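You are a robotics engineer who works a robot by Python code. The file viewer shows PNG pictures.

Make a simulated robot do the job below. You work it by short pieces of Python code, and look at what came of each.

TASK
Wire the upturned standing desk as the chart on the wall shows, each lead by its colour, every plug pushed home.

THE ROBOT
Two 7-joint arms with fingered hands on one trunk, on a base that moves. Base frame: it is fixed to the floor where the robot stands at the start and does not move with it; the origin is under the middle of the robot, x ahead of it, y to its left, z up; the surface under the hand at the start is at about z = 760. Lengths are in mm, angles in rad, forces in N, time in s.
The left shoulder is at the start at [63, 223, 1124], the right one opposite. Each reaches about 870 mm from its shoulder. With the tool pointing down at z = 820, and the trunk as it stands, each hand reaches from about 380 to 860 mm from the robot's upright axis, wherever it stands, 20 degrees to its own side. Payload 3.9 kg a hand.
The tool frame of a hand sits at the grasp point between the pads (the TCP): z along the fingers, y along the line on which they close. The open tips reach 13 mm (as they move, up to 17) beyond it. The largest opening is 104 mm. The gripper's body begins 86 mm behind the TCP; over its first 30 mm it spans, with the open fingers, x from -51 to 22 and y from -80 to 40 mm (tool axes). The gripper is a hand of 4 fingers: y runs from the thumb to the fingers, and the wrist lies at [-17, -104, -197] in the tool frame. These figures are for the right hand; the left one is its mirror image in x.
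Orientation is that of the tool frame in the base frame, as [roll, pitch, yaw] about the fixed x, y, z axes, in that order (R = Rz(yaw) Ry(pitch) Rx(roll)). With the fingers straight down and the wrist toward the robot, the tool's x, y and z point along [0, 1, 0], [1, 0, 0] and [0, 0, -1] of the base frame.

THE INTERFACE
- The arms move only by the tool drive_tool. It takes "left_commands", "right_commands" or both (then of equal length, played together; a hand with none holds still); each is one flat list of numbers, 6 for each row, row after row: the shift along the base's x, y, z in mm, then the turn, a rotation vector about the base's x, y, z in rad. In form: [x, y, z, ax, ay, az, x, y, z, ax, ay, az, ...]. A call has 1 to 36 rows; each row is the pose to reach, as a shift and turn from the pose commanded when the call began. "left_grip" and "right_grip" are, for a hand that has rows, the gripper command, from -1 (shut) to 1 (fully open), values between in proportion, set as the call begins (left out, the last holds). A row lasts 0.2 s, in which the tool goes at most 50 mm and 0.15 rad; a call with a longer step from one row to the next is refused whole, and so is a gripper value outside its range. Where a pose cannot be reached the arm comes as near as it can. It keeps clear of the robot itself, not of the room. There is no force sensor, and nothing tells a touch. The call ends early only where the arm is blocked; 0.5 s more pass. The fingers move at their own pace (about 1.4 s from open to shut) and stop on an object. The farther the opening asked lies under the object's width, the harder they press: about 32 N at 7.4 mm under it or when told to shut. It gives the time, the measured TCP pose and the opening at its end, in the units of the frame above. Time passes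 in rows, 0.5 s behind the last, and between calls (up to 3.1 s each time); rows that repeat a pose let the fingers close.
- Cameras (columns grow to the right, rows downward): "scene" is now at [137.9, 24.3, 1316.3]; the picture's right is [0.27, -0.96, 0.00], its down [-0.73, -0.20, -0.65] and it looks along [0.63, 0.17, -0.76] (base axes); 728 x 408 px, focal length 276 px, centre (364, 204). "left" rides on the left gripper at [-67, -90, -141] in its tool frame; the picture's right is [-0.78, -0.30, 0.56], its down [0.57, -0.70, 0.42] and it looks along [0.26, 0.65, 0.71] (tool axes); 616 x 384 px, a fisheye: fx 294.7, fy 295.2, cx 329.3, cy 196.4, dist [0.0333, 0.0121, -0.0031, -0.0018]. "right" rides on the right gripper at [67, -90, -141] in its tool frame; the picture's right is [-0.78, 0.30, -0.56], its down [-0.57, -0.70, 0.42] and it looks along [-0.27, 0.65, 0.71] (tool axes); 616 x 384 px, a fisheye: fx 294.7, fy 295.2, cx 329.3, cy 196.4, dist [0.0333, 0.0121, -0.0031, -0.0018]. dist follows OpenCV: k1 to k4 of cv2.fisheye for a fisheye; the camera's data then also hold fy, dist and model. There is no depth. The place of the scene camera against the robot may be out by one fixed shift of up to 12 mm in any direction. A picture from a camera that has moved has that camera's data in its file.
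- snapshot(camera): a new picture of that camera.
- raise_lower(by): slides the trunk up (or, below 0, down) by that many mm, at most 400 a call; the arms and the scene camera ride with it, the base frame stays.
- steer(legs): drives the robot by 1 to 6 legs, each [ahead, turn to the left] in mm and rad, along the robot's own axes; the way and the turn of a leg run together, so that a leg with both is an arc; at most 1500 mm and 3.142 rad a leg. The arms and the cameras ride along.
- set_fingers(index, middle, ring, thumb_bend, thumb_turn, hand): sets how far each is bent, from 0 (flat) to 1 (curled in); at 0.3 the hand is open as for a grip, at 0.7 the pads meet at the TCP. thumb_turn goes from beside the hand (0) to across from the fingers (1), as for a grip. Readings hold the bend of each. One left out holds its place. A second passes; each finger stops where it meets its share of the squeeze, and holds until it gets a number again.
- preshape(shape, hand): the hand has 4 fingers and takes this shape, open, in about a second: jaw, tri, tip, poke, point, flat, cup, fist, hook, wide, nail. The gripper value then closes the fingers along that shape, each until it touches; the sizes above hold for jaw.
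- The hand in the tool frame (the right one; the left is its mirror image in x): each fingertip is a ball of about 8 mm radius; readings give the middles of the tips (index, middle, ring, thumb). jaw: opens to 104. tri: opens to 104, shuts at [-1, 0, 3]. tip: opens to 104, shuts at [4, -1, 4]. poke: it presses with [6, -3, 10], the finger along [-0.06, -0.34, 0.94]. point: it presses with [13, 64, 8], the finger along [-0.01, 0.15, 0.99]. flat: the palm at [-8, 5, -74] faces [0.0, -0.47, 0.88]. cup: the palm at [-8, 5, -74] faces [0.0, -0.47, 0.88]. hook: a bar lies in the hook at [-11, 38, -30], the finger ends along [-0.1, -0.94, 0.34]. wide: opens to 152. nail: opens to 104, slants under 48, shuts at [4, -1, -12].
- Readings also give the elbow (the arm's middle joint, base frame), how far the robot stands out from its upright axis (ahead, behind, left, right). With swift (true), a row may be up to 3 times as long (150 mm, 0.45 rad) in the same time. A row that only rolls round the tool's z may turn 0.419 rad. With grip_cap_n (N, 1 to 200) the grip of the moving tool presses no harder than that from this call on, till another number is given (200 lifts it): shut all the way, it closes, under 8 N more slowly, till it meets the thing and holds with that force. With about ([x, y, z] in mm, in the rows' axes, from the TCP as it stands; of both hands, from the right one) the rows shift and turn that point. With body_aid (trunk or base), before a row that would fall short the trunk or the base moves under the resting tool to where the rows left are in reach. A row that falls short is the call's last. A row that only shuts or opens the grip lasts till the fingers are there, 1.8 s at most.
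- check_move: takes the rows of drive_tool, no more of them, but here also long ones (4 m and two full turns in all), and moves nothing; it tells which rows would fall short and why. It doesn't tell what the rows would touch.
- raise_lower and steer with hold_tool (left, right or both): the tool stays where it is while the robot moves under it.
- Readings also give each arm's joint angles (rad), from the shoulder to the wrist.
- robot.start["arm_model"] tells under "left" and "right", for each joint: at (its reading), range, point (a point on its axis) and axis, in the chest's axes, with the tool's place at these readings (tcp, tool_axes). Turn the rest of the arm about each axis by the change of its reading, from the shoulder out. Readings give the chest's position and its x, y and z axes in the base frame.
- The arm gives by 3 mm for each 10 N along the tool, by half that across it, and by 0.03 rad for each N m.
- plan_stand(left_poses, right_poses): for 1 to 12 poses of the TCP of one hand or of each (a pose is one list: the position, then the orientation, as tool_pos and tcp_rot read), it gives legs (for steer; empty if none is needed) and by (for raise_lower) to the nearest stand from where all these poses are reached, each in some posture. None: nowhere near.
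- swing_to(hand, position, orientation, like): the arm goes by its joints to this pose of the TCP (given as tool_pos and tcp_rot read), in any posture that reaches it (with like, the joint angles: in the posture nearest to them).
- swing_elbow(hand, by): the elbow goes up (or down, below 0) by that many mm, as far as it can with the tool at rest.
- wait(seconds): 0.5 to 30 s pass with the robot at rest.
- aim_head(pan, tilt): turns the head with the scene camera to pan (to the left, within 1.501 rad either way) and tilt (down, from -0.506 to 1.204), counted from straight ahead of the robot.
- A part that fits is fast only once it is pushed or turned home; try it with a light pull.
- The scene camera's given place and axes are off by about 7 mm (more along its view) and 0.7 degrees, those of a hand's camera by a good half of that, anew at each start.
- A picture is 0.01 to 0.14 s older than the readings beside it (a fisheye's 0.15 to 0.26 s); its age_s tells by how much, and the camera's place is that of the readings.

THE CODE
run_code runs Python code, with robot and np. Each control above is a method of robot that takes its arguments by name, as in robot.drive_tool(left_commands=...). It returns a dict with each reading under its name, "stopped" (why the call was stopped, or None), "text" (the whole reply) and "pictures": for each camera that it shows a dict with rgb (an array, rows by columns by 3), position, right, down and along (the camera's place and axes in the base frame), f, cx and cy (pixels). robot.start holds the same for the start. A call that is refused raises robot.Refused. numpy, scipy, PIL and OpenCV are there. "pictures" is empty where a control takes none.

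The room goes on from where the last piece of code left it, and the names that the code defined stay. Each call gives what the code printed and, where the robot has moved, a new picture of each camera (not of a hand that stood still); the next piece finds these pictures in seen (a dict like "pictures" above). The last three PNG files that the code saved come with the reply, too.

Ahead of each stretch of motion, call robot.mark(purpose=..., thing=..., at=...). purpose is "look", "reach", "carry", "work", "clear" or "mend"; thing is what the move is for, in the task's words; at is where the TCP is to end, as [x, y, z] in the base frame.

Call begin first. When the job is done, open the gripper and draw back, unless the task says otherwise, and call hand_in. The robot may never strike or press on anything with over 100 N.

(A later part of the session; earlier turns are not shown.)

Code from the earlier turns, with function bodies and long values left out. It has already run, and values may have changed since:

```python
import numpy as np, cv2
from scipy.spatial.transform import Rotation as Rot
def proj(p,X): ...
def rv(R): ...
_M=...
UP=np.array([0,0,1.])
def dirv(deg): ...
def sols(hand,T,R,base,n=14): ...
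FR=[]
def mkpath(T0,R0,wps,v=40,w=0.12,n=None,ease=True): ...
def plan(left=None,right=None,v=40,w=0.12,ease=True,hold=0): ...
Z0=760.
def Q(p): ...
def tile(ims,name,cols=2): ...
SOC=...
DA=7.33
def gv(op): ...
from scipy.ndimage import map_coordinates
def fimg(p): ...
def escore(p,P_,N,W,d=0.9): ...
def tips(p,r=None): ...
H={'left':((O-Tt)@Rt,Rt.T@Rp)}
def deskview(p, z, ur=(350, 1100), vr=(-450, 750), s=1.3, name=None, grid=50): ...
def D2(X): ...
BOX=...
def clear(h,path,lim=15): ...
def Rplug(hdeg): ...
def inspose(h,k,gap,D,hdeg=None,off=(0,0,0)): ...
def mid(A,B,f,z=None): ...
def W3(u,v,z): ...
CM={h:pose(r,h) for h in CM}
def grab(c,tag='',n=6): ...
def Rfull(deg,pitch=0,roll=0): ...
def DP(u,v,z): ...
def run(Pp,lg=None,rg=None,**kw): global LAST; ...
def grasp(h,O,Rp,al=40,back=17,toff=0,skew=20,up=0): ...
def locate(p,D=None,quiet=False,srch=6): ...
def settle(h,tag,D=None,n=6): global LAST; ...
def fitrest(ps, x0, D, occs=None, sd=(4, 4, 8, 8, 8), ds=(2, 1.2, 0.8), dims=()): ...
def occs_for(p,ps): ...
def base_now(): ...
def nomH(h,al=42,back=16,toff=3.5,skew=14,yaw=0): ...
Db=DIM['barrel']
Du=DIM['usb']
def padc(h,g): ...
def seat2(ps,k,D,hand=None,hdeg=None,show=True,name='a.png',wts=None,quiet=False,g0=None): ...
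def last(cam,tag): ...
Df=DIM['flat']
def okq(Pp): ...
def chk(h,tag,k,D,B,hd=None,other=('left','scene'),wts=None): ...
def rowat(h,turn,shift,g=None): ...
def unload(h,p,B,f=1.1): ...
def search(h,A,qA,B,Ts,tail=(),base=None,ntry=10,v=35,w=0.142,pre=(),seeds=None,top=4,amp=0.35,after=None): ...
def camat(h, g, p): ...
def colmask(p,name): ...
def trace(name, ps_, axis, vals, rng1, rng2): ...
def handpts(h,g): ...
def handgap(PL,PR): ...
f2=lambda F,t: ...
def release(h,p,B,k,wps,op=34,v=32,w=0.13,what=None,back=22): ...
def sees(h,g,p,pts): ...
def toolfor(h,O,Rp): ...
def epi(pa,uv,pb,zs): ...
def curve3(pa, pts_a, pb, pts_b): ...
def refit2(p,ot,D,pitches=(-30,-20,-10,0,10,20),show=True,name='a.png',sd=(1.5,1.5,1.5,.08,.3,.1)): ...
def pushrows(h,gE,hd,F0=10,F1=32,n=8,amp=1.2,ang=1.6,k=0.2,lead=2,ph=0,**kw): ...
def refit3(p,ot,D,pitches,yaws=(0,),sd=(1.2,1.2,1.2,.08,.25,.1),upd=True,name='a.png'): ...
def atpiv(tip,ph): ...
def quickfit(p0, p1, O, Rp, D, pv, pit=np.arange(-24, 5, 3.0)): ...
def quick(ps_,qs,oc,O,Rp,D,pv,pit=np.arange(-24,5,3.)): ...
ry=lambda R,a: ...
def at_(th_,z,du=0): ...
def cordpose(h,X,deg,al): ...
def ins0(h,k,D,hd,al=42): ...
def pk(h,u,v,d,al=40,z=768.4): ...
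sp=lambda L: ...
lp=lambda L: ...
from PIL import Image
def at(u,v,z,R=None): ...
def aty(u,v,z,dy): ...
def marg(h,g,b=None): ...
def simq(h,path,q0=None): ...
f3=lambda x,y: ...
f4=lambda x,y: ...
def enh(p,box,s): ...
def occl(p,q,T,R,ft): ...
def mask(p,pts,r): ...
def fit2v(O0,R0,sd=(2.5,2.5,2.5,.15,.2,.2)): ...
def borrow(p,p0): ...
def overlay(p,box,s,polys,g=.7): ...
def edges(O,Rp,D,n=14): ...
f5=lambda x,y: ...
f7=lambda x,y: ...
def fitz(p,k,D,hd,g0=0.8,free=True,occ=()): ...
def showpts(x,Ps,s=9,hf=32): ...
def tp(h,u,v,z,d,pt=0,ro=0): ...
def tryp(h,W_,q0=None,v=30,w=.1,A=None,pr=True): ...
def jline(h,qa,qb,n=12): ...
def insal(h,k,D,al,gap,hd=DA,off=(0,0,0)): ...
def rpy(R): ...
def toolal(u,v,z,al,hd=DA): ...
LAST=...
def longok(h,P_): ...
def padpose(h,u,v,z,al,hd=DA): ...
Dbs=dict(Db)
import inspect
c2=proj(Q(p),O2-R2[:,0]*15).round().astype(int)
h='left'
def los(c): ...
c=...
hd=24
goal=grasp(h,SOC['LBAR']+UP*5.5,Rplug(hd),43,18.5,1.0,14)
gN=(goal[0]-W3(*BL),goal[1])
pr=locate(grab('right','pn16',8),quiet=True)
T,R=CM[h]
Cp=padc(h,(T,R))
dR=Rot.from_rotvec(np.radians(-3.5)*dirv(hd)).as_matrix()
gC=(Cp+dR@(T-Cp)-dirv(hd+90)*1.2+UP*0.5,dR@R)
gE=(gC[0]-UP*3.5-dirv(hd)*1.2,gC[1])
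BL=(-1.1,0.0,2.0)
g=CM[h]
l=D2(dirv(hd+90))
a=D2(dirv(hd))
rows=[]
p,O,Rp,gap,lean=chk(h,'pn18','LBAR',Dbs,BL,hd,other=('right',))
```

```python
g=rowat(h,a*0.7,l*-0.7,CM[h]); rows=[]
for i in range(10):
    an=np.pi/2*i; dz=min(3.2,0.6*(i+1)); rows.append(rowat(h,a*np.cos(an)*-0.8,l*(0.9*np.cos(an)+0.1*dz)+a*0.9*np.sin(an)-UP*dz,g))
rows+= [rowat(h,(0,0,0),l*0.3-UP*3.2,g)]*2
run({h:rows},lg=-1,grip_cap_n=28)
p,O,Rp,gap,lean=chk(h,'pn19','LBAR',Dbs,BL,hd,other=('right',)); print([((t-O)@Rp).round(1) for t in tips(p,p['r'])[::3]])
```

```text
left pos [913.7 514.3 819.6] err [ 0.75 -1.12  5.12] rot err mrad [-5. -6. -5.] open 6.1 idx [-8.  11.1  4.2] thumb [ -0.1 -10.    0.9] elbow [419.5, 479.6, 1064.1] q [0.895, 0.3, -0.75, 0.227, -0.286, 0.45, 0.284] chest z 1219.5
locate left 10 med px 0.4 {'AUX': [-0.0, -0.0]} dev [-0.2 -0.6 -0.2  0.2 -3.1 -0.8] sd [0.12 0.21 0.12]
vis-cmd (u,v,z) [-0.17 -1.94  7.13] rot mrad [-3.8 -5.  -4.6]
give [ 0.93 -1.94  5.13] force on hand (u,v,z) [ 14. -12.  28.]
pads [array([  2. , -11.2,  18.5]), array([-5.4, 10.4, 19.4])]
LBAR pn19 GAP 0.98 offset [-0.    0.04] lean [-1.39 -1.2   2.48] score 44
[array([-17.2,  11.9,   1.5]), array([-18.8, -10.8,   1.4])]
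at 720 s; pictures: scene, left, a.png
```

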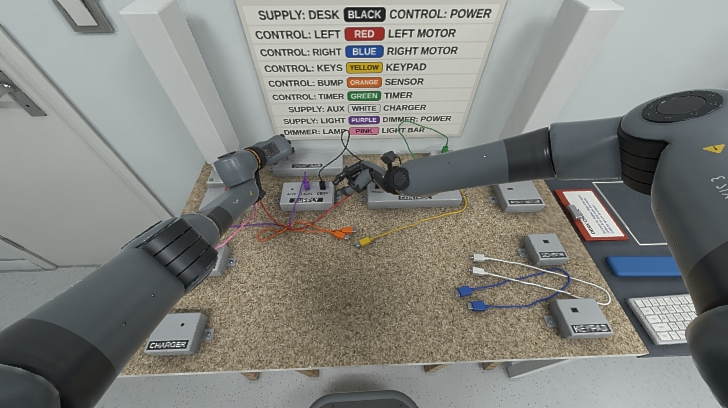

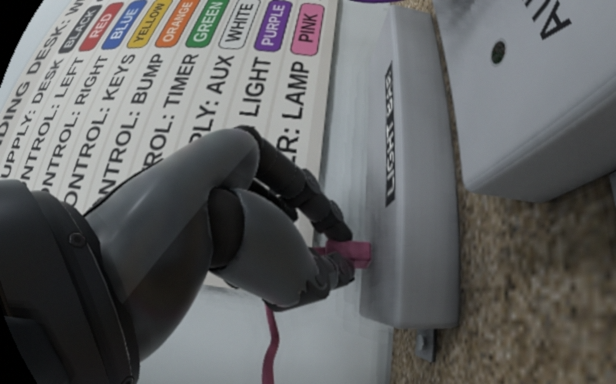

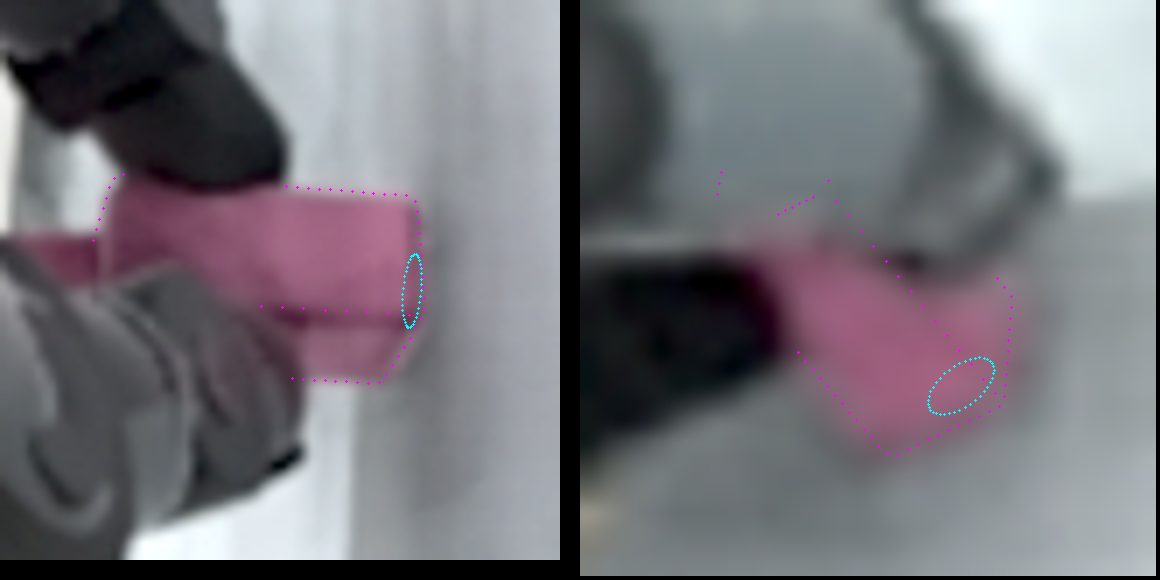

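```python
g=rowat(h,a*0.3,l*-0.3,CM[h]); rows=[]
for i in range(6):
    an=np.pi/2*i; dz=min(2.4,0.8*(i+1)); rows.append(rowat(h,a*np.cos(an)*-0.7,l*(0.8*np.cos(an)+0.2*dz)+a*0.8*np.sin(an)-UP*dz,g))
rows+= [rowat(h,(0,0,0),l*0.5-UP*2.4,g)]*2
print(okq({h:rows})); run({h:rows})
p,O,Rp,gap,lean=chk(h,'pn20','LBAR',Dbs,BL,hd,other=('right',)); print([((t-O)@Rp).round(1) for t in tips(p,p['r'])[::3]])
```

```text
True
left pos [913.5 514.1 819.1] err [ 0.62 -1.48  7.02] rot err mrad [ -1. -10.  -6.] open 6.1 idx [-8.  11.1  4.2] thumb [ -0.1 -10.    0.9] elbow [411.5, 495.3, 1061.3] q [0.881, 0.353, -0.935, 0.325, -0.065, 0.396, 0.237] chest z 1219.6
locate left 9 med px 0.34 {'AUX': [0.0, -0.0]} dev [ 1.3 -1.1  0.9 -0.5 -2.   0.3] sd [0.12 0.22 0.12]
vis-cmd (u,v,z) [-0.28 -2.35  9.31] rot mrad [-4.7 -9.7 -5.2]
give [ 0.82 -2.35  7.31] force on hand (u,v,z) [ 17. -14.  39.]
pads [array([  1.8, -11.4,  18.3]), array([-5.5, 10.1, 19.2])]
LBAR pn20 GAP 0.82 offset [0.   0.05] lean [-0.84 -0.16  2.77] score 44
[array([-17.3,  11.7,   2.1]), array([-18.6, -11. ,   1.9])]
at 722 s; pictures: scene, a.png
```

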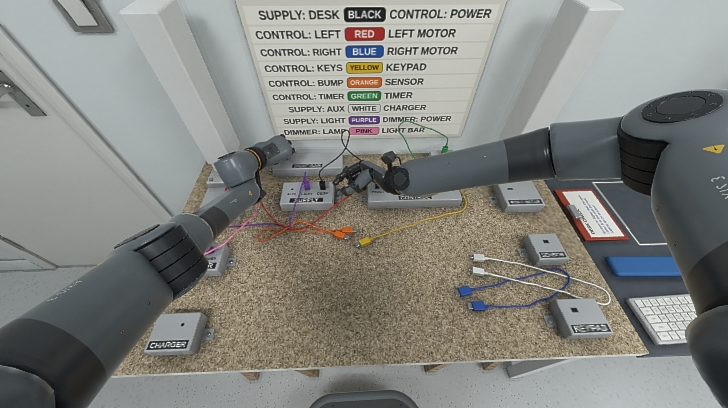

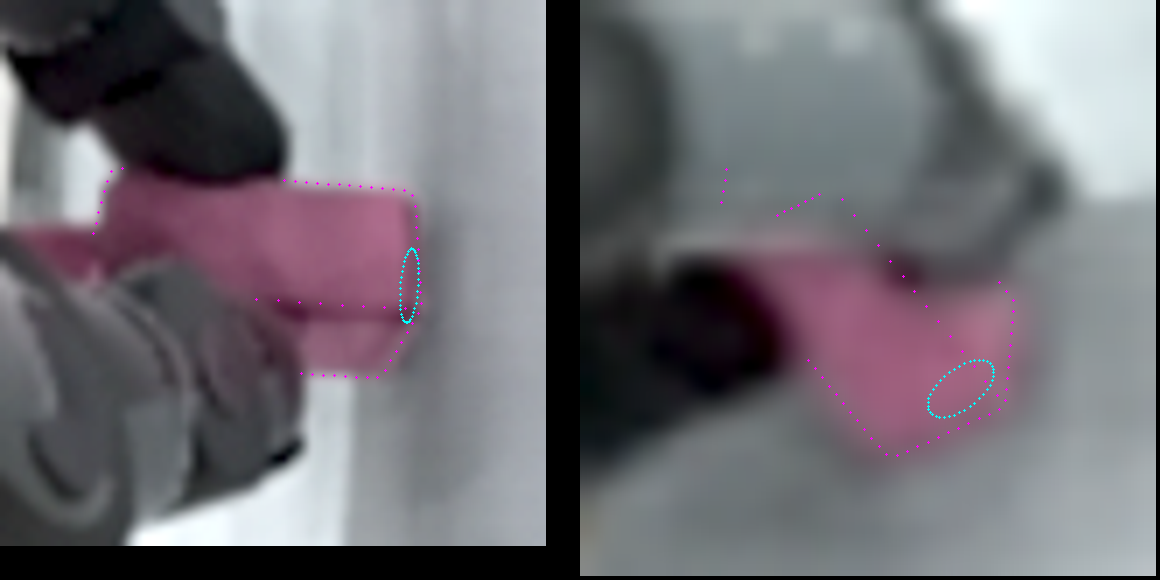

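```python
gU=unload(h,p,BL,0.95)
w1=(gU[0]-dirv(hd)*50+UP*45,gU[1]); w2=grasp('left',DP(800,420,955),Rplug(8),48,0,0,14)
tryp(h,[w1,w2])
release(h,p,BL,'LBAR',[w1,w2],op=28,what='LIGHT BAR')
p=settle(h,'pn21'); pr=locate(grab('right','pn21',8),quiet=True); s=locate(grab('scene','pn21',8),quiet=True)
ims=[showpts(x,[fitz(x,'LBAR',Dbs,hd+2)],s_,hf) for x,s_,hf in ((p,9,32),(pr,16,18))]
tile(ims,'a.png',2)
```

```text
10 fail [] margin 0.54 worst 47 [ 0.83  1.39 -1.26  1.65 -0.25  0.28  0.77]
clear left []
left fail [] margin 0.29 worst (36, 'fore', 'colL', 0) end q [ 0.84  1.4  -1.28  1.65 -0.23  0.27  0.75] elbow [ 271.  694. 1204.]
left pos [913.5 513.9 819.9] err [-0.44  0.44  0.88] rot err mrad [-1. -3. -2.] open 6.3 idx [-8.  11.1  4.2] thumb [ -0.1 -11.3   2.1] elbow [408.1, 500.8, 1059.5] q [0.859, 0.387, -0.929, 0.403, -0.096, 0.354, 0.265] chest z 1218.2
left pos [741.1 519.8 960.8] err [0.67 1.01 0.44] rot err mrad [ 3. -0.  0.] open 29.7 idx [-9.4 21.7  3.4] thumb [  0.9 -21.9   3. ] elbow [271.9, 695.9, 1205.3] q [0.855, 1.401, -1.299, 1.663, -0.208, 0.265, 0.733] chest z 1218.4
locate left 127 med px 0.11 1 dev [-1.1 -0.5  0.2  0.6 -1.2  0.8] sd [0.18 0.13 0.16]
vis-cmd (u,v,z) [-1.25 -0.64  1.36] rot mrad [3.  1.3 1.4]
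pn21 LBAR gap 1.16 side -0.24 lean -2.8 yaw 22.9
pn21 LBAR gap 1.04 side 0.39 lean 1.4 yaw 28.6
at 727 s; pictures: scene, left, a.png
```

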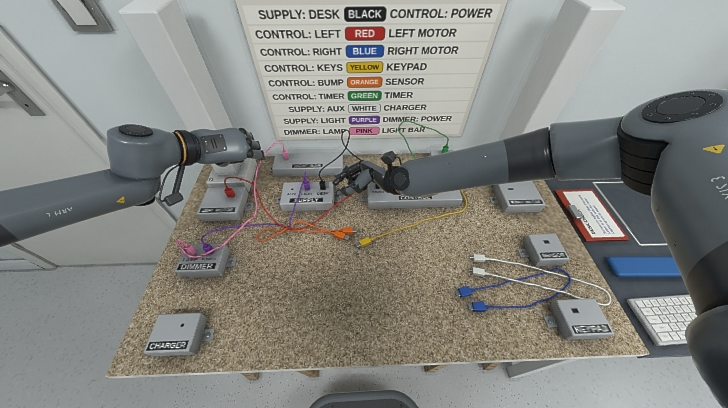

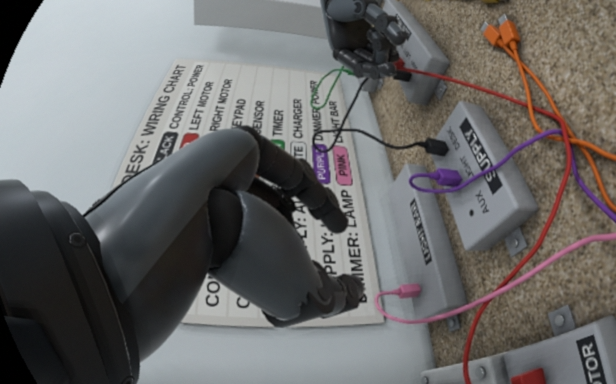

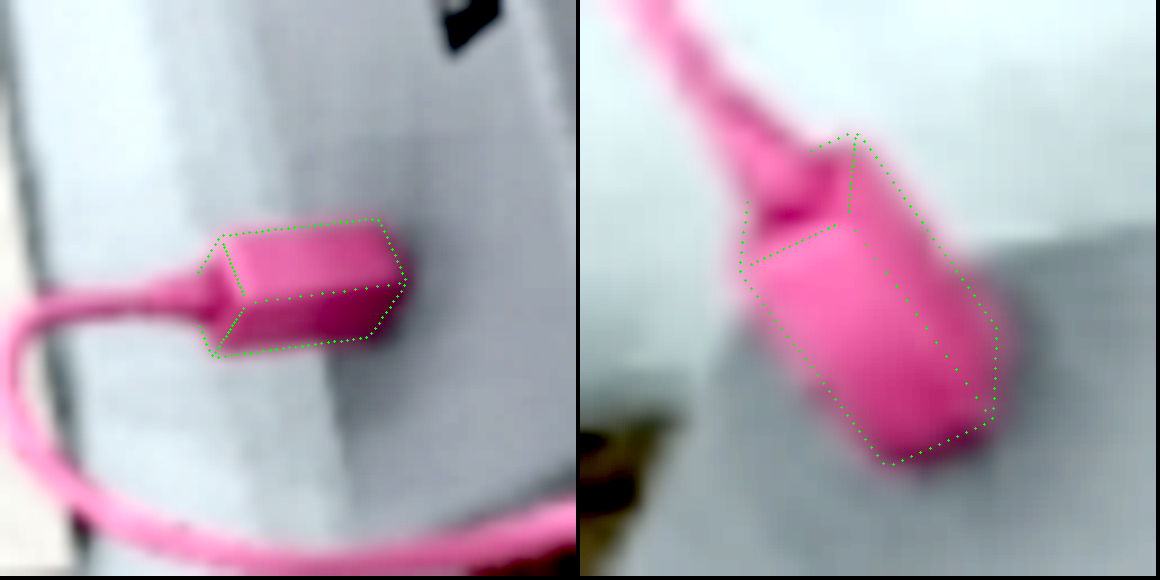

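```python
ims=[]
for k,hds in (('LIGHT',(0,20)),('DESK',(0,20))):
    for x,s_,hf in ((p,9,28),(pr,11,23)):
        for hd_ in hds: P_=fitz(x,k,Db,hd_)
        ims.append(showpts(x,[P_],s_,hf))
tile(ims,'a.png',2)
```

```text
pn21 LIGHT gap 0.61 side -0.37 lean -1.4 yaw 14.7
pn21 LIGHT gap 0.56 side -0.44 lean -1.7 yaw 16.2
pn21 LIGHT gap 0.03 side -0.09 lean -0.8 yaw 17.1
pn21 LIGHT gap -0.02 side -0.05 lean -0.5 yaw 18.4
pn21 DESK gap 0.51 side -0.46 lean 2.7 yaw 14.0
pn21 DESK gap 0.56 side -0.54 lean 2.1 yaw 14.9
pn21 DESK gap -1.64 side 1.23 lean 4.3 yaw -24.8
pn21 DESK gap -2.36 side -1.64 lean -13.0 yaw 55.7
at 727 s; pictures: a.png
```

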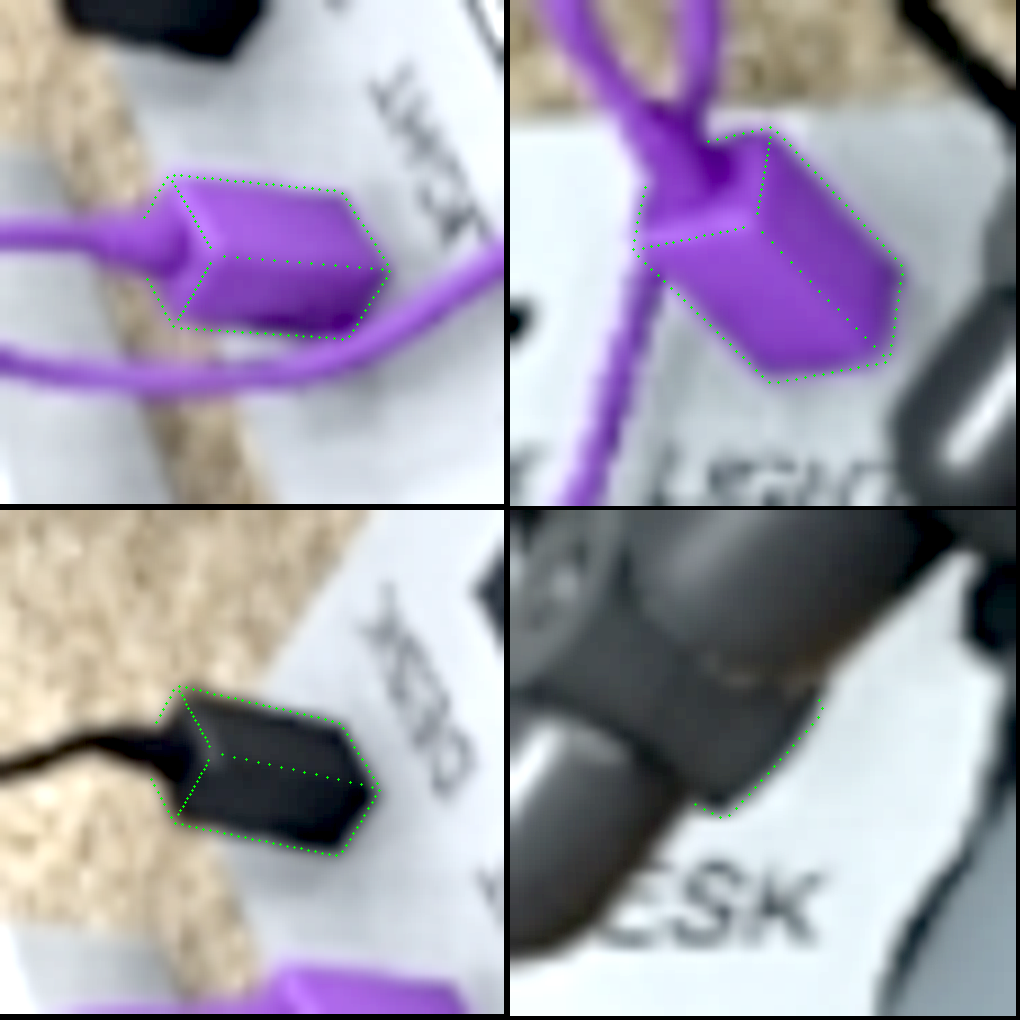

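```python
for tg in ('pn8','pn7'):
    ps=[last('left',tg)]; oc=occs_for(ps[0],ps)
    O_,R_,E=fitrest(ps,[660.3,164.3,-85.5,7.5,0.5],Dbs,oc,dims=('L','l','W','T'))
print(sorted(set((x['tag']) for x in FR if x['cam']=='left' and 'fn' in x)))
```

```text
O [660.8  164.2  769.24] desk [676.35  78.55 769.24] dir -84.4 pitch(nose down) 8.0 roll 0.0
score 50.9 {'L': 27.57, 'l': 9.24, 'W': 13.32, 'T': 14.6}
O [660.95 164.02 769.48] desk [676.48  78.35 769.48] dir -83.4 pitch(nose down) 6.6 roll -0.7
score 50.5 {'L': 27.11, 'l': 8.69, 'W': 13.2, 'T': 14.85}
['a', 'b', 'bk1', 'bk10', 'bk11', 'bk12', 'bk13', 'bk14', 'bk15', 'bk16', 'bk17', 'bk18', 'bk19', 'bk2', 'bk20', 'bk21', 'bk23', 'bk3', 'bk4', 'bk5', 'bk6', 'bk7', 'bk8', 'bk9', 'c', 'dk0', 'dk1', 'dk2', 'dk3', 'dk4', 'e', 'f', 'g', 'gr11', 'gr12', 'gr15', 'gr16', 'gr17', 'gr18', 'h', 'h21', 'i', 'j', 'k', 'k1', 'k2', 'k3', 'l', 'l_h28', 'm', 'n', 'n0', 'o', 'p', 'pf1', 'pf10', 'pf11', 'pf12', 'pf13', 'pf14', 'pf15', 'pf16', 'pf17', 'pf18', 'pf19', 'pf2', 'pf20', 'pf20x', 'pf21', 'pf22', 'pf23', 'pf24', 'pf25', 'pf26', 'pf27', 'pf3', 'pf4', 'pf4b', 'pf5', 'pf6', 'pf7', 'pf8', 'pf8x', 'pf9', 'pk1', 'pk2', 'pk7', 'pk8', 'pk9', 'pn11', 'pn12', 'pn13', 'pn14', 'pn15', 'pn16', 'pn17', 'pn18', 'pn19', 'pn2', 'pn20', 'pn21', 'pn3', 'pn4', 'pn5', 'pn6', 'pn7', 'pn8', 'pn9', 'pu1', 'pu10', 'pu11', 'pu2', 'pu3', 'pu4', 'pu5', 'pu6', 'pu7', 'pu8', 'pu9', 'q', 'r', 'rl1', 'rl2', 'rl3', 'rl4', 'rl5', 'rl6', 'rl7', 'rl8', 'rl9', 'rm16', 'rm4', 'rm5', 'rm9', 'rr0', 'rr1', 'rr10', 'rr11', 'rr2', 'rr3', 'rr4', 'rr5', 'rr6', 'rr7', 'rr7b', 'rr8', 'rr9', 's', 's20', 'st', 'start', 'w1', 'y1', 'y4', 'y5', 'yr1', 'yr10', 'yr11', 'yr12', 'yr13', 'yr14', 'yr15', 'yr16', 'yr17', 'yr18', 'yr19', 'yr2', 'yr4', 'yr5', 'yr6', 'yr7', 'yr8', 'yr9']
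at 727 s; pictures: none, as the robot has not moved
```

```python
_escore=escore
def escore_c(p,P_,N,W,d=0.9):
    im=fimg(p); a=P_+N*d; b=P_-N*d; pts=np.r_[a,b]
    v=np.stack([map_coordinates(im[...,k],[pts[:,1],pts[:,0]],order=1,mode='nearest') for k in range(3)],1)
    df=v[:len(a)]-v[len(a):]; lum=df.mean(1); ch=df-lum[:,None]
    return (W*np.sqrt(np.sqrt(3*(ch**2).sum(1))+3)).sum()/(W.sum()+1e-6)*10
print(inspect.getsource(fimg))
escore=escore_c
for x in (p,pr):
    fitz(x,'LBAR',Dbs,26); fitz(x,'LIGHT',Db,17)
fitz(last('left','pn20'),'LBAR',Dbs,26)
for x in (pr,s): fitz(x,'DLAMP',Db,-13); fitz(x,'DPOW',Db,25)
escore=_escore
for x in (pr,s): fitz(x,'DLAMP',Db,-13); fitz(x,'DPOW',Db,25)
c=proj(Q(pr),SOC['DLAMP']).round().astype(int); c2=proj(Q(s),SOC['DLAMP']).round().astype(int)
tile([enh(pr,(c[0]-30,c[1]-45,c[0]+50,c[1]+35),10),enh(s,(c2[0]-30,c2[1]-45,c2[0]+50,c2[1]+35),10)],'a.png',2)
```

```text
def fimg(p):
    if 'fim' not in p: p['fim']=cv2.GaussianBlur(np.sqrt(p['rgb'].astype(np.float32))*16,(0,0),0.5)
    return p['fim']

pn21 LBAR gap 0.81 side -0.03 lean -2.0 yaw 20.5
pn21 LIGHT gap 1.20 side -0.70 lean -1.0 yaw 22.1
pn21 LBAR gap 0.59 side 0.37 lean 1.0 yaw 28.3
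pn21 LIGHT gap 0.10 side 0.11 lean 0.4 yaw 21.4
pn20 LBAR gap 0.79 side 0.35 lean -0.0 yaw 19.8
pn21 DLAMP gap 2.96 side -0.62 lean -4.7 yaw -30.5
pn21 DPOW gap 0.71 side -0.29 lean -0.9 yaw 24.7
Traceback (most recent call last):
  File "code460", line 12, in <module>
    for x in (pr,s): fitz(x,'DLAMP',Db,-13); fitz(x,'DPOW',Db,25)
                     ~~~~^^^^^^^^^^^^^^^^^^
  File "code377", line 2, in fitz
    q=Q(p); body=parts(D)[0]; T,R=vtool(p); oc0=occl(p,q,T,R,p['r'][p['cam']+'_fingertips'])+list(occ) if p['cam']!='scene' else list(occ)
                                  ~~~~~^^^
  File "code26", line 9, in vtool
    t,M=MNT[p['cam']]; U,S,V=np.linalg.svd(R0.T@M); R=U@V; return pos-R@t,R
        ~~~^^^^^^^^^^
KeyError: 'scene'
at 727 s; pictures: none, as the robot has not moved
```

```python
escore=_escore
c=proj(Q(pr),SOC['DLAMP']).round().astype(int); c2=proj(Q(s),SOC['DLAMP']).round().astype(int)
tile([enh(pr,(c[0]-30,c[1]-45,c[0]+50,c[1]+35),11),enh(s,(c2[0]-30,c2[1]-45,c2[0]+50,c2[1]+35),11)],'a.png',2)
P1=fitz(pr,'DLAMP',Db,-13); P2=fitz(pr,'DPOW',Db,25); Image.fromarray(showpts(pr,[P1,P2],20,22)).save('b.png')
```

```text
pn21 DLAMP gap 3.77 side -0.49 lean -2.7 yaw -36.4
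pn21 DPOW gap 1.03 side -0.37 lean -2.0 yaw 26.7
at 727 s; pictures: a.png, b.png
```

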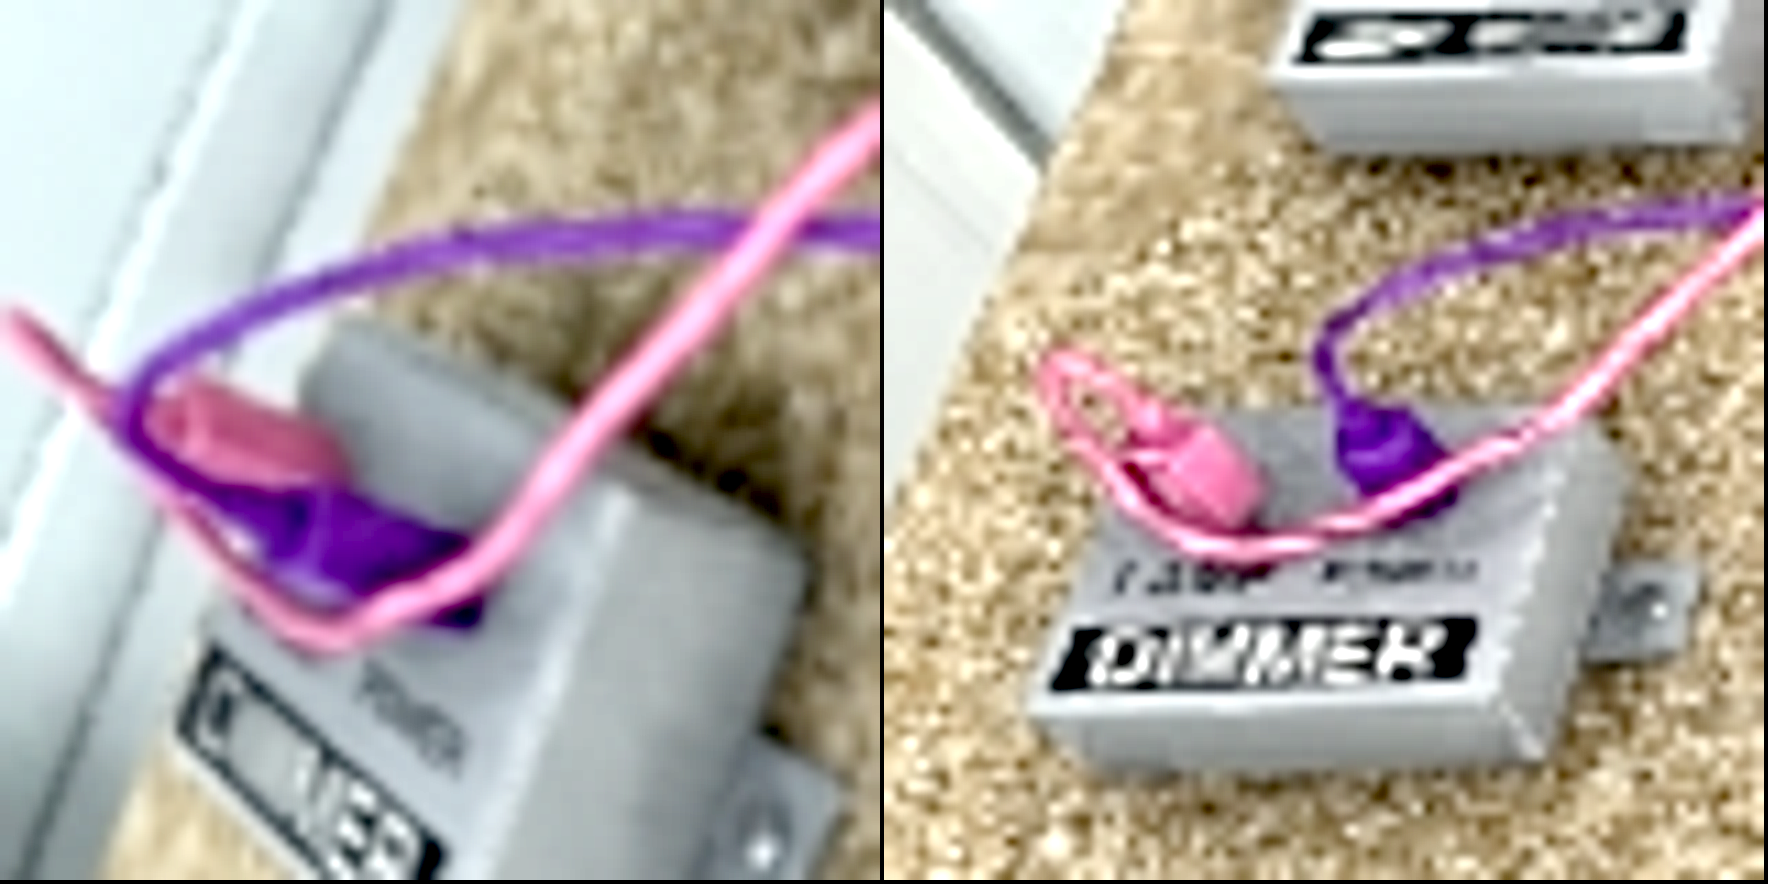

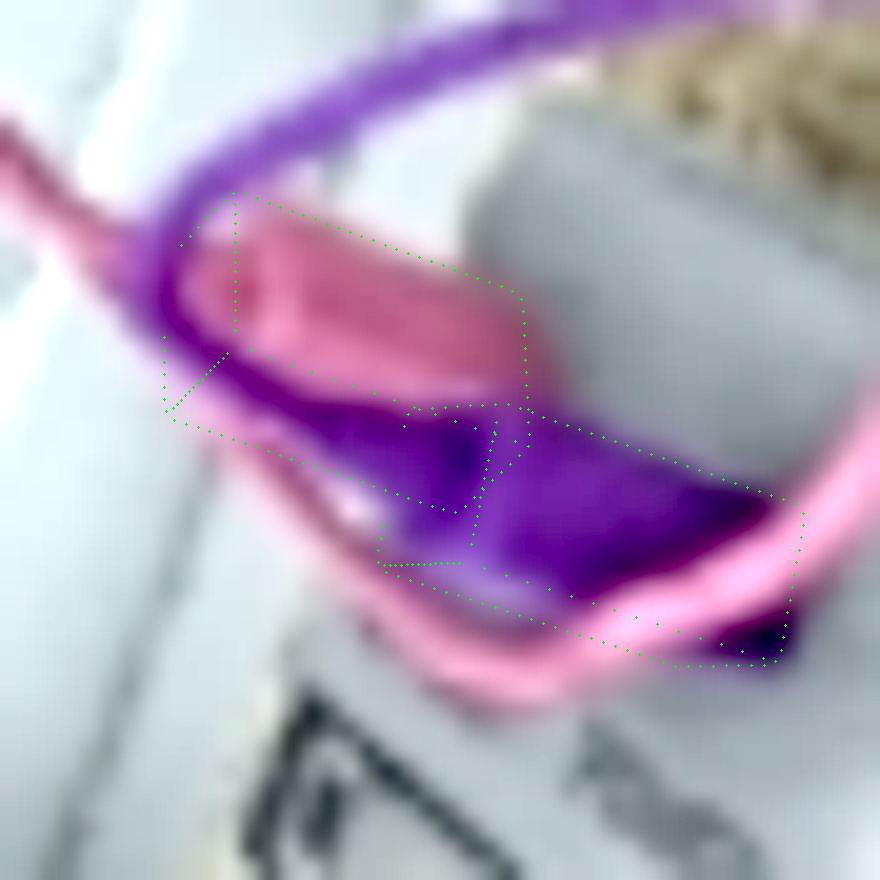

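```python
src=inspect.getsource(fitz).replace("q=Q(p); body=parts(D)[0]; T,R=vtool(p); oc0=occl(p,q,T,R,p['r'][p['cam']+'_fingertips'])+list(occ) if p['cam']!='scene' else list(occ)","q=Q(p); body=parts(D)[0]; oc0=occl(p,q,*vtool(p),p['r'][p['cam']+'_fingertips'])+list(occ) if p['cam']!='scene' else list(occ)")
exec(src)
P1=fitz(s,'DLAMP',Db,-13); P2=fitz(s,'DPOW',Db,25); Image.fromarray(showpts(s,[P1,P2],18,22)).save('b.png')
```

```text
pn21 DLAMP gap 0.30 side 2.71 lean 3.9 yaw -5.8
pn21 DPOW gap 4.85 side -0.74 lean -0.9 yaw 30.1
at 727 s; pictures: b.png
```

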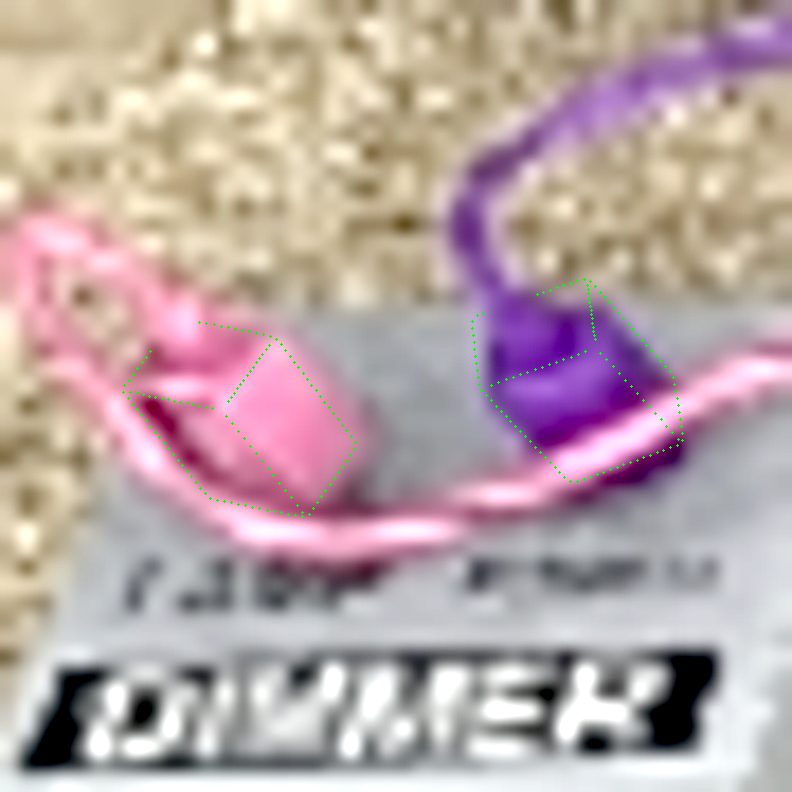

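```python
deskview(s,Z0+3,(390,900),(-450,150),2.6,'a.png')
Image.fromarray(enh(s,(440,225,630,345),8)).save('b.png')
```

```text
at 727 s; pictures: a.png, b.png
```

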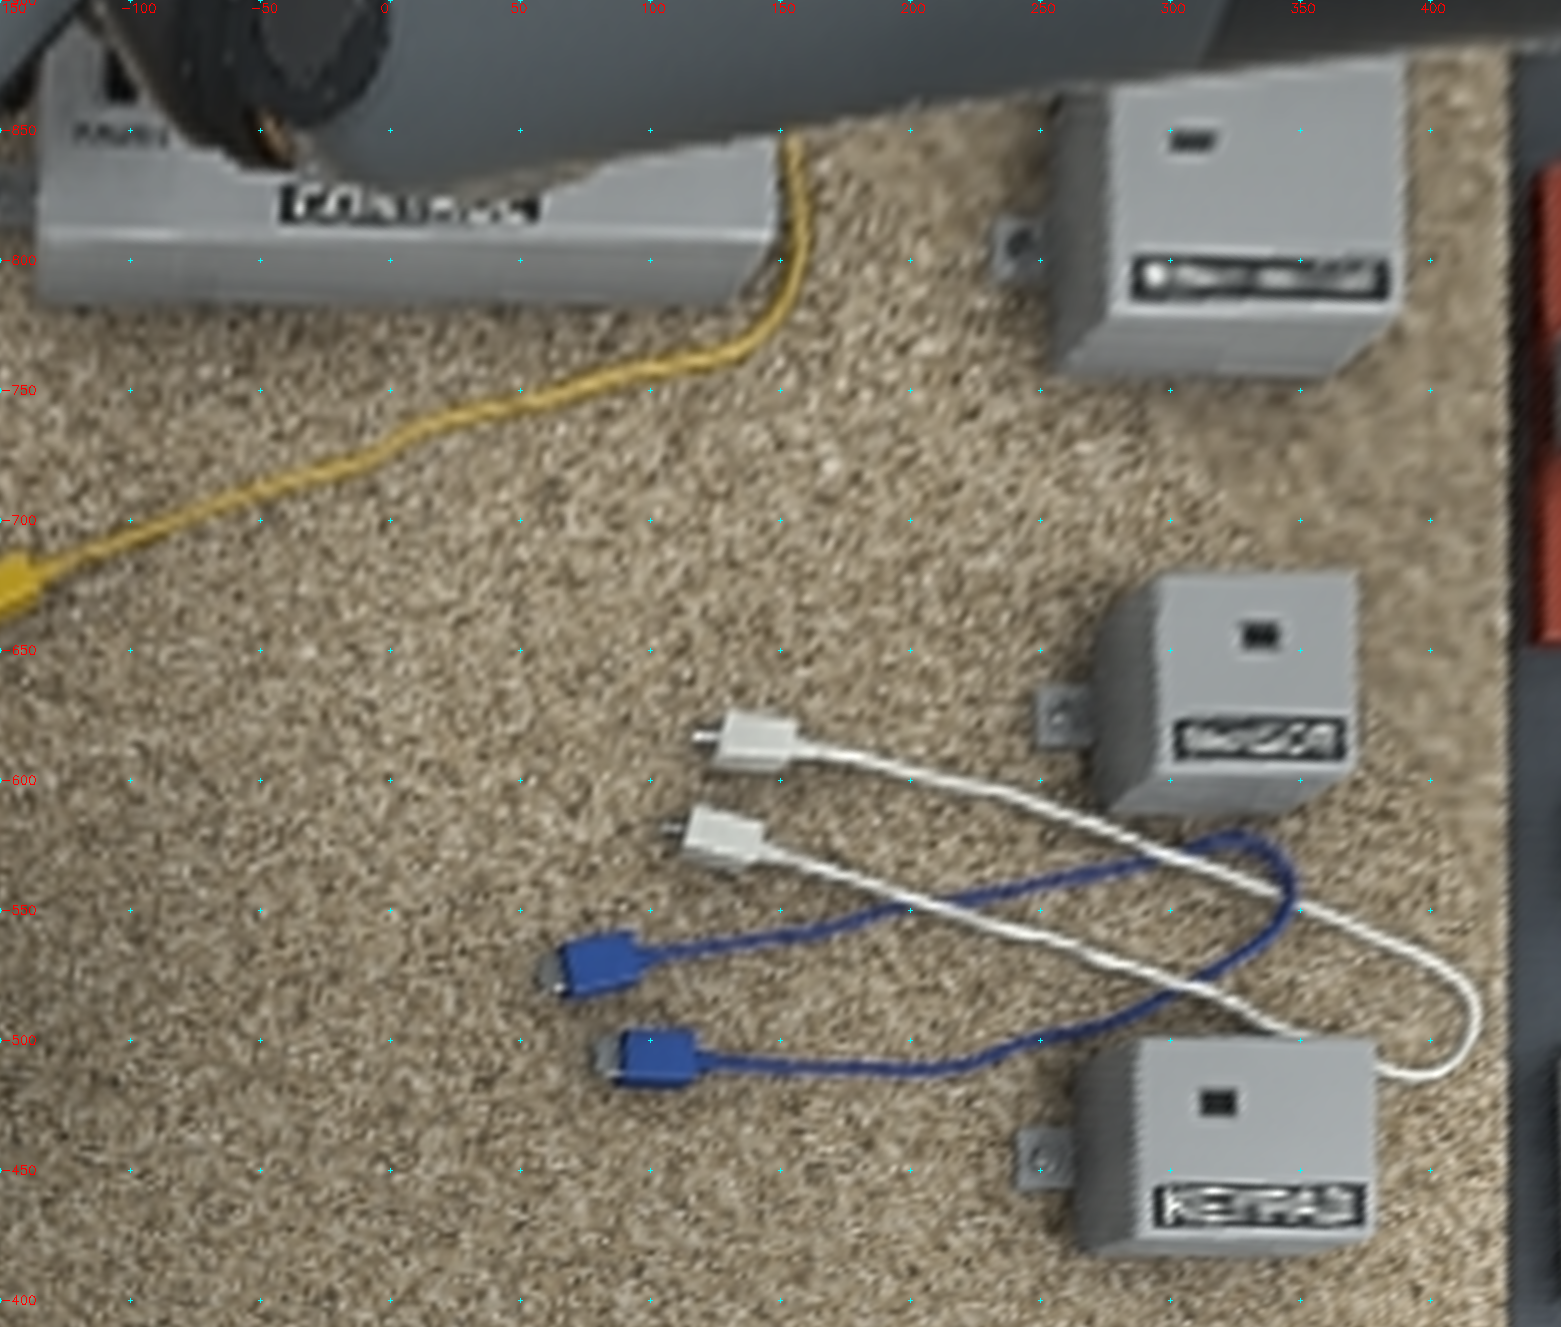

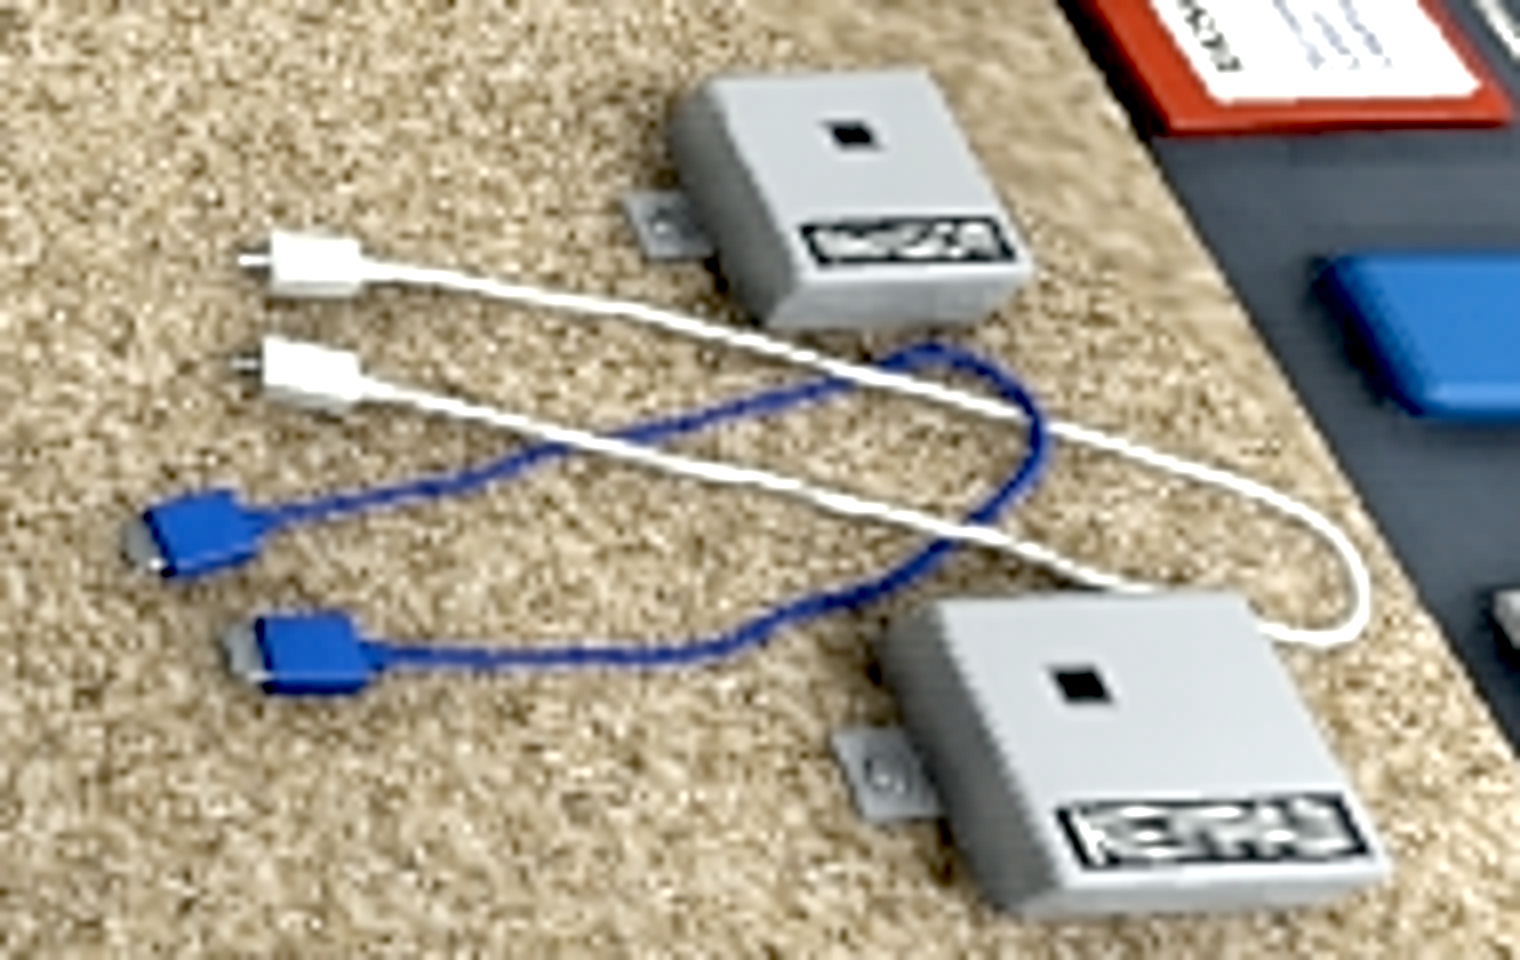

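```python
def rest0(u,v,d): X=DP(u,v,0); return [X[0],X[1],d+DA,0,0]
W2O,W2R=fitrest([s],rest0(581,-113,78),Db); W1O,W1R=fitrest([s,last('right','pn11')],rest0(617,-125,86),Db)
B1O,B1R=fitrest([s],rest0(526,-66,104),Df); B2O,B2R=fitrest([s],rest0(493,-88,90),Df)
print(BOX['KEYPAD'],BOX['SENS'] if 'SENS' in BOX else BOX.keys(),Df,Du)
h='right'; hov=grasp(h,W2O+UP*22,W2R,38,18,1.5,14); print([(s_[0].round(2),round(s_[2],2)) for s_ in sols(h,*hov,base_now(),14)][:4])
qA=np.array(LAST['right_joint angles']); print(qA)
P_,q,fail,mm=tryp(h,[(DP(700,90,900),mid(CM[h],hov,.3)[1]),(hov[0]+UP*50,hov[1]),hov],v=36,w=.12)
```

```text
O [588.51 -37.49 769.24] desk [ 578.92 -112.27  769.24] dir 80.3 pitch(nose down) 7.0 roll -10.9
score 61.6 {}
O [624.79 -44.74 770.49] desk [ 613.98 -124.08  770.49] dir 91.1 pitch(nose down) -2.8 roll 8.6
score 58.2 {}
O [527.8    3.67 769.3 ] desk [523.95 -63.69 769.3 ] dir 106.6 pitch(nose down) 7.5 roll -8.1
score 66.3 {}
O [498.15 -22.64 769.56] desk [491.19 -86.01 769.56] dir 95.5 pitch(nose down) 5.4 roll -9.5
score 67.3 {}
(418, 490, -350, -258, 762, 798.4) dict_keys(['desk', 'wall', 'CONTROL', 'SUPPLY', 'LBAR', 'TIMER', 'LMOT', 'RMOT', 'DIMMER', 'SENSOR', 'KEYPAD', 'CHG', 'baseL', 'baseR', 'colL', 'colR']) {'L': 27.2, 'W': 20, 'T': 12.3, 'l': 8.5, 'w': 14.2, 't': 4.5, 'rho': 1.2} {'L': 27.2, 'W': 15, 'T': 12.4, 'l': 11.8, 'w': 11.4, 't': 7.7, 'rho': 1.2}
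[(array([ 1.45, -0.35,  2.48,  2.14, -0.04, -1.52, -1.31]), np.float64(0.05)), (array([-0.62,  0.35,  0.22,  1.97, -2.23,  0.6 , -2.95]), np.float64(0.05)), (array([-0.45, -0.35,  0.3 ,  2.22,  0.44, -1.01, -0.03]), np.float64(0.05)), (array([-0.59,  1.09, -0.38,  2.04, -0.51, -0.37,  2.18]), np.float64(0.47))]
[ 1.38  0.8  -1.84  1.61  2.26  0.13  0.74]
15 fail [7, 8, 9, 10] margin 0.10 worst 97 [ 1.38  1.48 -2.4   2.25  2.6   0.87 -0.04]
at 727 s; pictures: none, as the robot has not moved
```

```python
print(_M['right'][5].round(2).T)
W2R=Rfull(82,0,0); B2R=Rfull(96,0,0)
hov=grasp(h,W2O+UP*22,W2R,38,18,1.5,14)
def ls(h,g,n=30,base=None):
    S_=sorted([x for x in sols(h,*g,base or base_now(),n) if x[2]>0.15],key=lambda x:-x[2])
    for x in S_[:6]: print('   ',x[0].round(2),round(x[2],2))
print('W2'); ls(h,hov)
print('B2'); ls(h,grasp(h,B2O,B2R,36,18,1.5,14))
print('aside'); ls(h,grasp(h,DP(440,-40,769),Rfull(110),38,18,1.5,14))
print('RMOT'); ls(h,ins0(h,'RMOT',Df,DA,38))
```

```text
[[-1.15 -0.4  -2.57  0.03 -2.86 -2.01 -3.  ]
 [ 2.97  2.57  2.57  2.51  2.86  2.01  3.  ]]
W2
    [-0.5   1.23 -0.17  1.89 -2.04  0.28 -2.19] 0.63
    [-0.42  1.37 -0.28  1.91 -2.21  0.22 -1.89] 0.6
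    [-0.47  1.33 -0.49  2.02 -0.27 -0.24  2.34] 0.5
    [-0.55  0.36  0.05  2.17  0.62 -0.86  0.67] 0.34
    [-0.25  1.53 -0.47  1.99 -2.63  0.22 -1.3 ] 0.23
    [-0.54  0.46  0.24  1.89 -2.1   0.78 -2.84] 0.16
B2
    [-0.01  1.67 -1.08  1.96 -1.69 -0.24 -2.44] 0.56
    [-0.39  1.57 -0.58  1.96 -2.02 -0.07 -2.18] 0.56
    [ 0.55  1.69 -1.72  1.96 -1.6  -0.36 -2.47] 0.53
    [ 0.75  1.68 -1.96  1.96 -1.57 -0.41 -2.47] 0.53
    [ 0.82  1.67 -2.03  1.96 -1.56 -0.42 -2.47] 0.53
    [-0.74  1.18 -0.34  2.15  0.21 -0.19  1.46] 0.36
aside
    [ 0.    1.66 -1.03  2.05 -2.33 -0.14 -1.95] 0.46
    [-0.69  1.3  -0.47  2.04 -0.61  0.09  2.2 ] 0.46
    [-0.69  1.3  -0.48  2.05 -0.55  0.08  2.14] 0.46
    [-0.69  1.31 -0.49  2.07 -0.47  0.06  2.06] 0.44
    [-0.69  1.32 -0.51  2.1  -0.32  0.04  1.91] 0.42
    [-0.74  1.17 -0.31  1.98 -1.09  0.25  2.62] 0.38
RMOT
    [ 0.78  1.18 -1.65  0.95  0.64  0.88 -0.17] 0.91
    [ 0.67  1.16 -1.42  0.9   0.43  0.87 -0.08] 0.87
    [ 0.62  1.14 -1.32  0.88  0.33  0.87 -0.03] 0.84
    [ 0.59  1.13 -1.27  0.87  0.28  0.87 -0.01] 0.83
    [ 0.52  1.08 -1.07  0.82  0.08  0.88  0.07] 0.78
    [ 0.49  1.05 -0.97  0.79 -0.03  0.89  0.11] 0.75
at 727 s; pictures: none, as the robot has not moved
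```

```python
bs=base_now(); print(bs)
Ts=[DP(700,100,915),DP(620,-60,880)]
c=search(h,CM[h],qA,hov,Ts,ntry=8,seeds=[[-0.47,1.33,-0.49,2.02,-0.27,-0.24,2.34],[-0.55,0.36,0.05,2.17,0.62,-0.86,0.67],[0.5,1.6,-1.5,2.1,1.2,0.4,1.0]],top=6)
for x in c[:6]: print(okq({h:x[7]}) if len(x[7])<=36 else len(x[7]))
```

```text
(134.2, 187.8, np.float64(7.792226013779197), 1218.4)
  score 0.20 (14, np.float64(0.24), 94, 82.9, 2, array([ 1.37,  1.57, -2.33,  2.18,  2.6 ,  0.53,  0.07]))
  score 0.11 (15, np.float64(0.2), 94, 77.6, 2, array([ 1.23,  1.62, -2.16,  2.18,  2.66,  0.49, -0.03]))
  score 0.04 (15, np.float64(0.17), 94, 77.3, 4, array([ 1.14,  1.64, -2.05,  2.18,  2.69,  0.46, -0.08]))
  score -0.01 (14, np.float64(0.13), 94, 88.9, 2, array([ 1.04,  1.66, -1.94,  2.17,  2.73,  0.44, -0.13]))
  score -0.01 (14, np.float64(0.1), 94, 93.7, 0, array([ 1.42,  1.55, -2.4 ,  2.18,  2.58,  0.56,  0.12]))
  score -0.05 (14, np.float64(0.12), 94, 89.6, 4, array([ 1.46,  1.52, -2.45,  2.18,  2.56,  0.58,  0.15]))
True
True
True
True
True
True
at 727 s; pictures: scene
```

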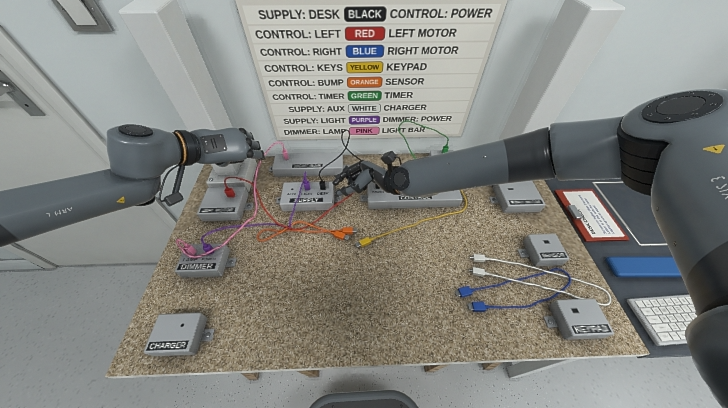

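```python
H['right']=nomH('right',38,18,1.5)
q0=c[0][6]; A=hov
seq=[('W2',[grasp(h,W2O,W2R,38,18,1.5,14)]),
     ('aside',[tp(h,570,-105,800,84,10),tp(h,490,-70,820,100,10),tp(h,440,-45,800,112,5),tp(h,436,-40,769,112,0)]),
     ('B2',[tp(h,440,-60,810,108,0),grasp(h,B2O+UP*22,B2R,36,18,1.5,14),grasp(h,B2O,B2R,36,18,1.5,14)]),
     ('RMOT',[tp(h,500,-95,810,100,15),tp(h,600,-160,890,135,45),tp(h,740,-240,880,170,80),inspose(h,'RMOT',30,Df,DA),inspose(h,'RMOT',0,Df,DA)])]
for nm,W_ in seq:
    print(nm,end=' '); P_,q0,fail,mm=tryp(h,W_,q0,A=A); A=W_[-1]; clear(h,P_,15)
```

```text
W2 1 fail [] margin 0.27 worst 73 [ 1.28  1.5  -2.3   2.13  2.54  0.58  0.14]
clear right [(7.1, ('ringPIP', 'desk'), 0), (9.6, ('idxDIP', 'desk'), 0), (13.9, ('midPIP', 'desk'), 0), (14.6, ('ringDIP', 'desk'), 0)]
aside 10 fail [1, 2, 3, 4, 5, 6, 7] margin 0.10 worst 88 [ 1.08  1.63 -2.28  2.34  2.02  0.42  0.  ]
clear right [(6.9, ('ringPIP', 'desk'), 9), (9.4, ('idxDIP', 'desk'), 9), (13.7, ('midPIP', 'desk'), 9), (14.3, ('ringDIP', 'desk'), 9)]
B2 6 fail [1] margin 0.10 worst 83 [ 1.16  1.64 -2.29  2.28  2.29  0.52  0.01]
clear right [(9.6, ('ringPIP', 'desk'), 5), (10.2, ('idxDIP', 'desk'), 5)]
RMOT 25 fail [2, 3, 4, 5, 6, 7, 8, 9, 10, 11, 12, 13, 14, 15, 16, 19, 20, 21, 22, 23, 24] margin 0.10 worst 87 [ 0.94  1.14 -1.58  0.72 -2.76 -0.95 -2.9 ]
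clear right []
at 727 s; pictures: none, as the robot has not moved
```

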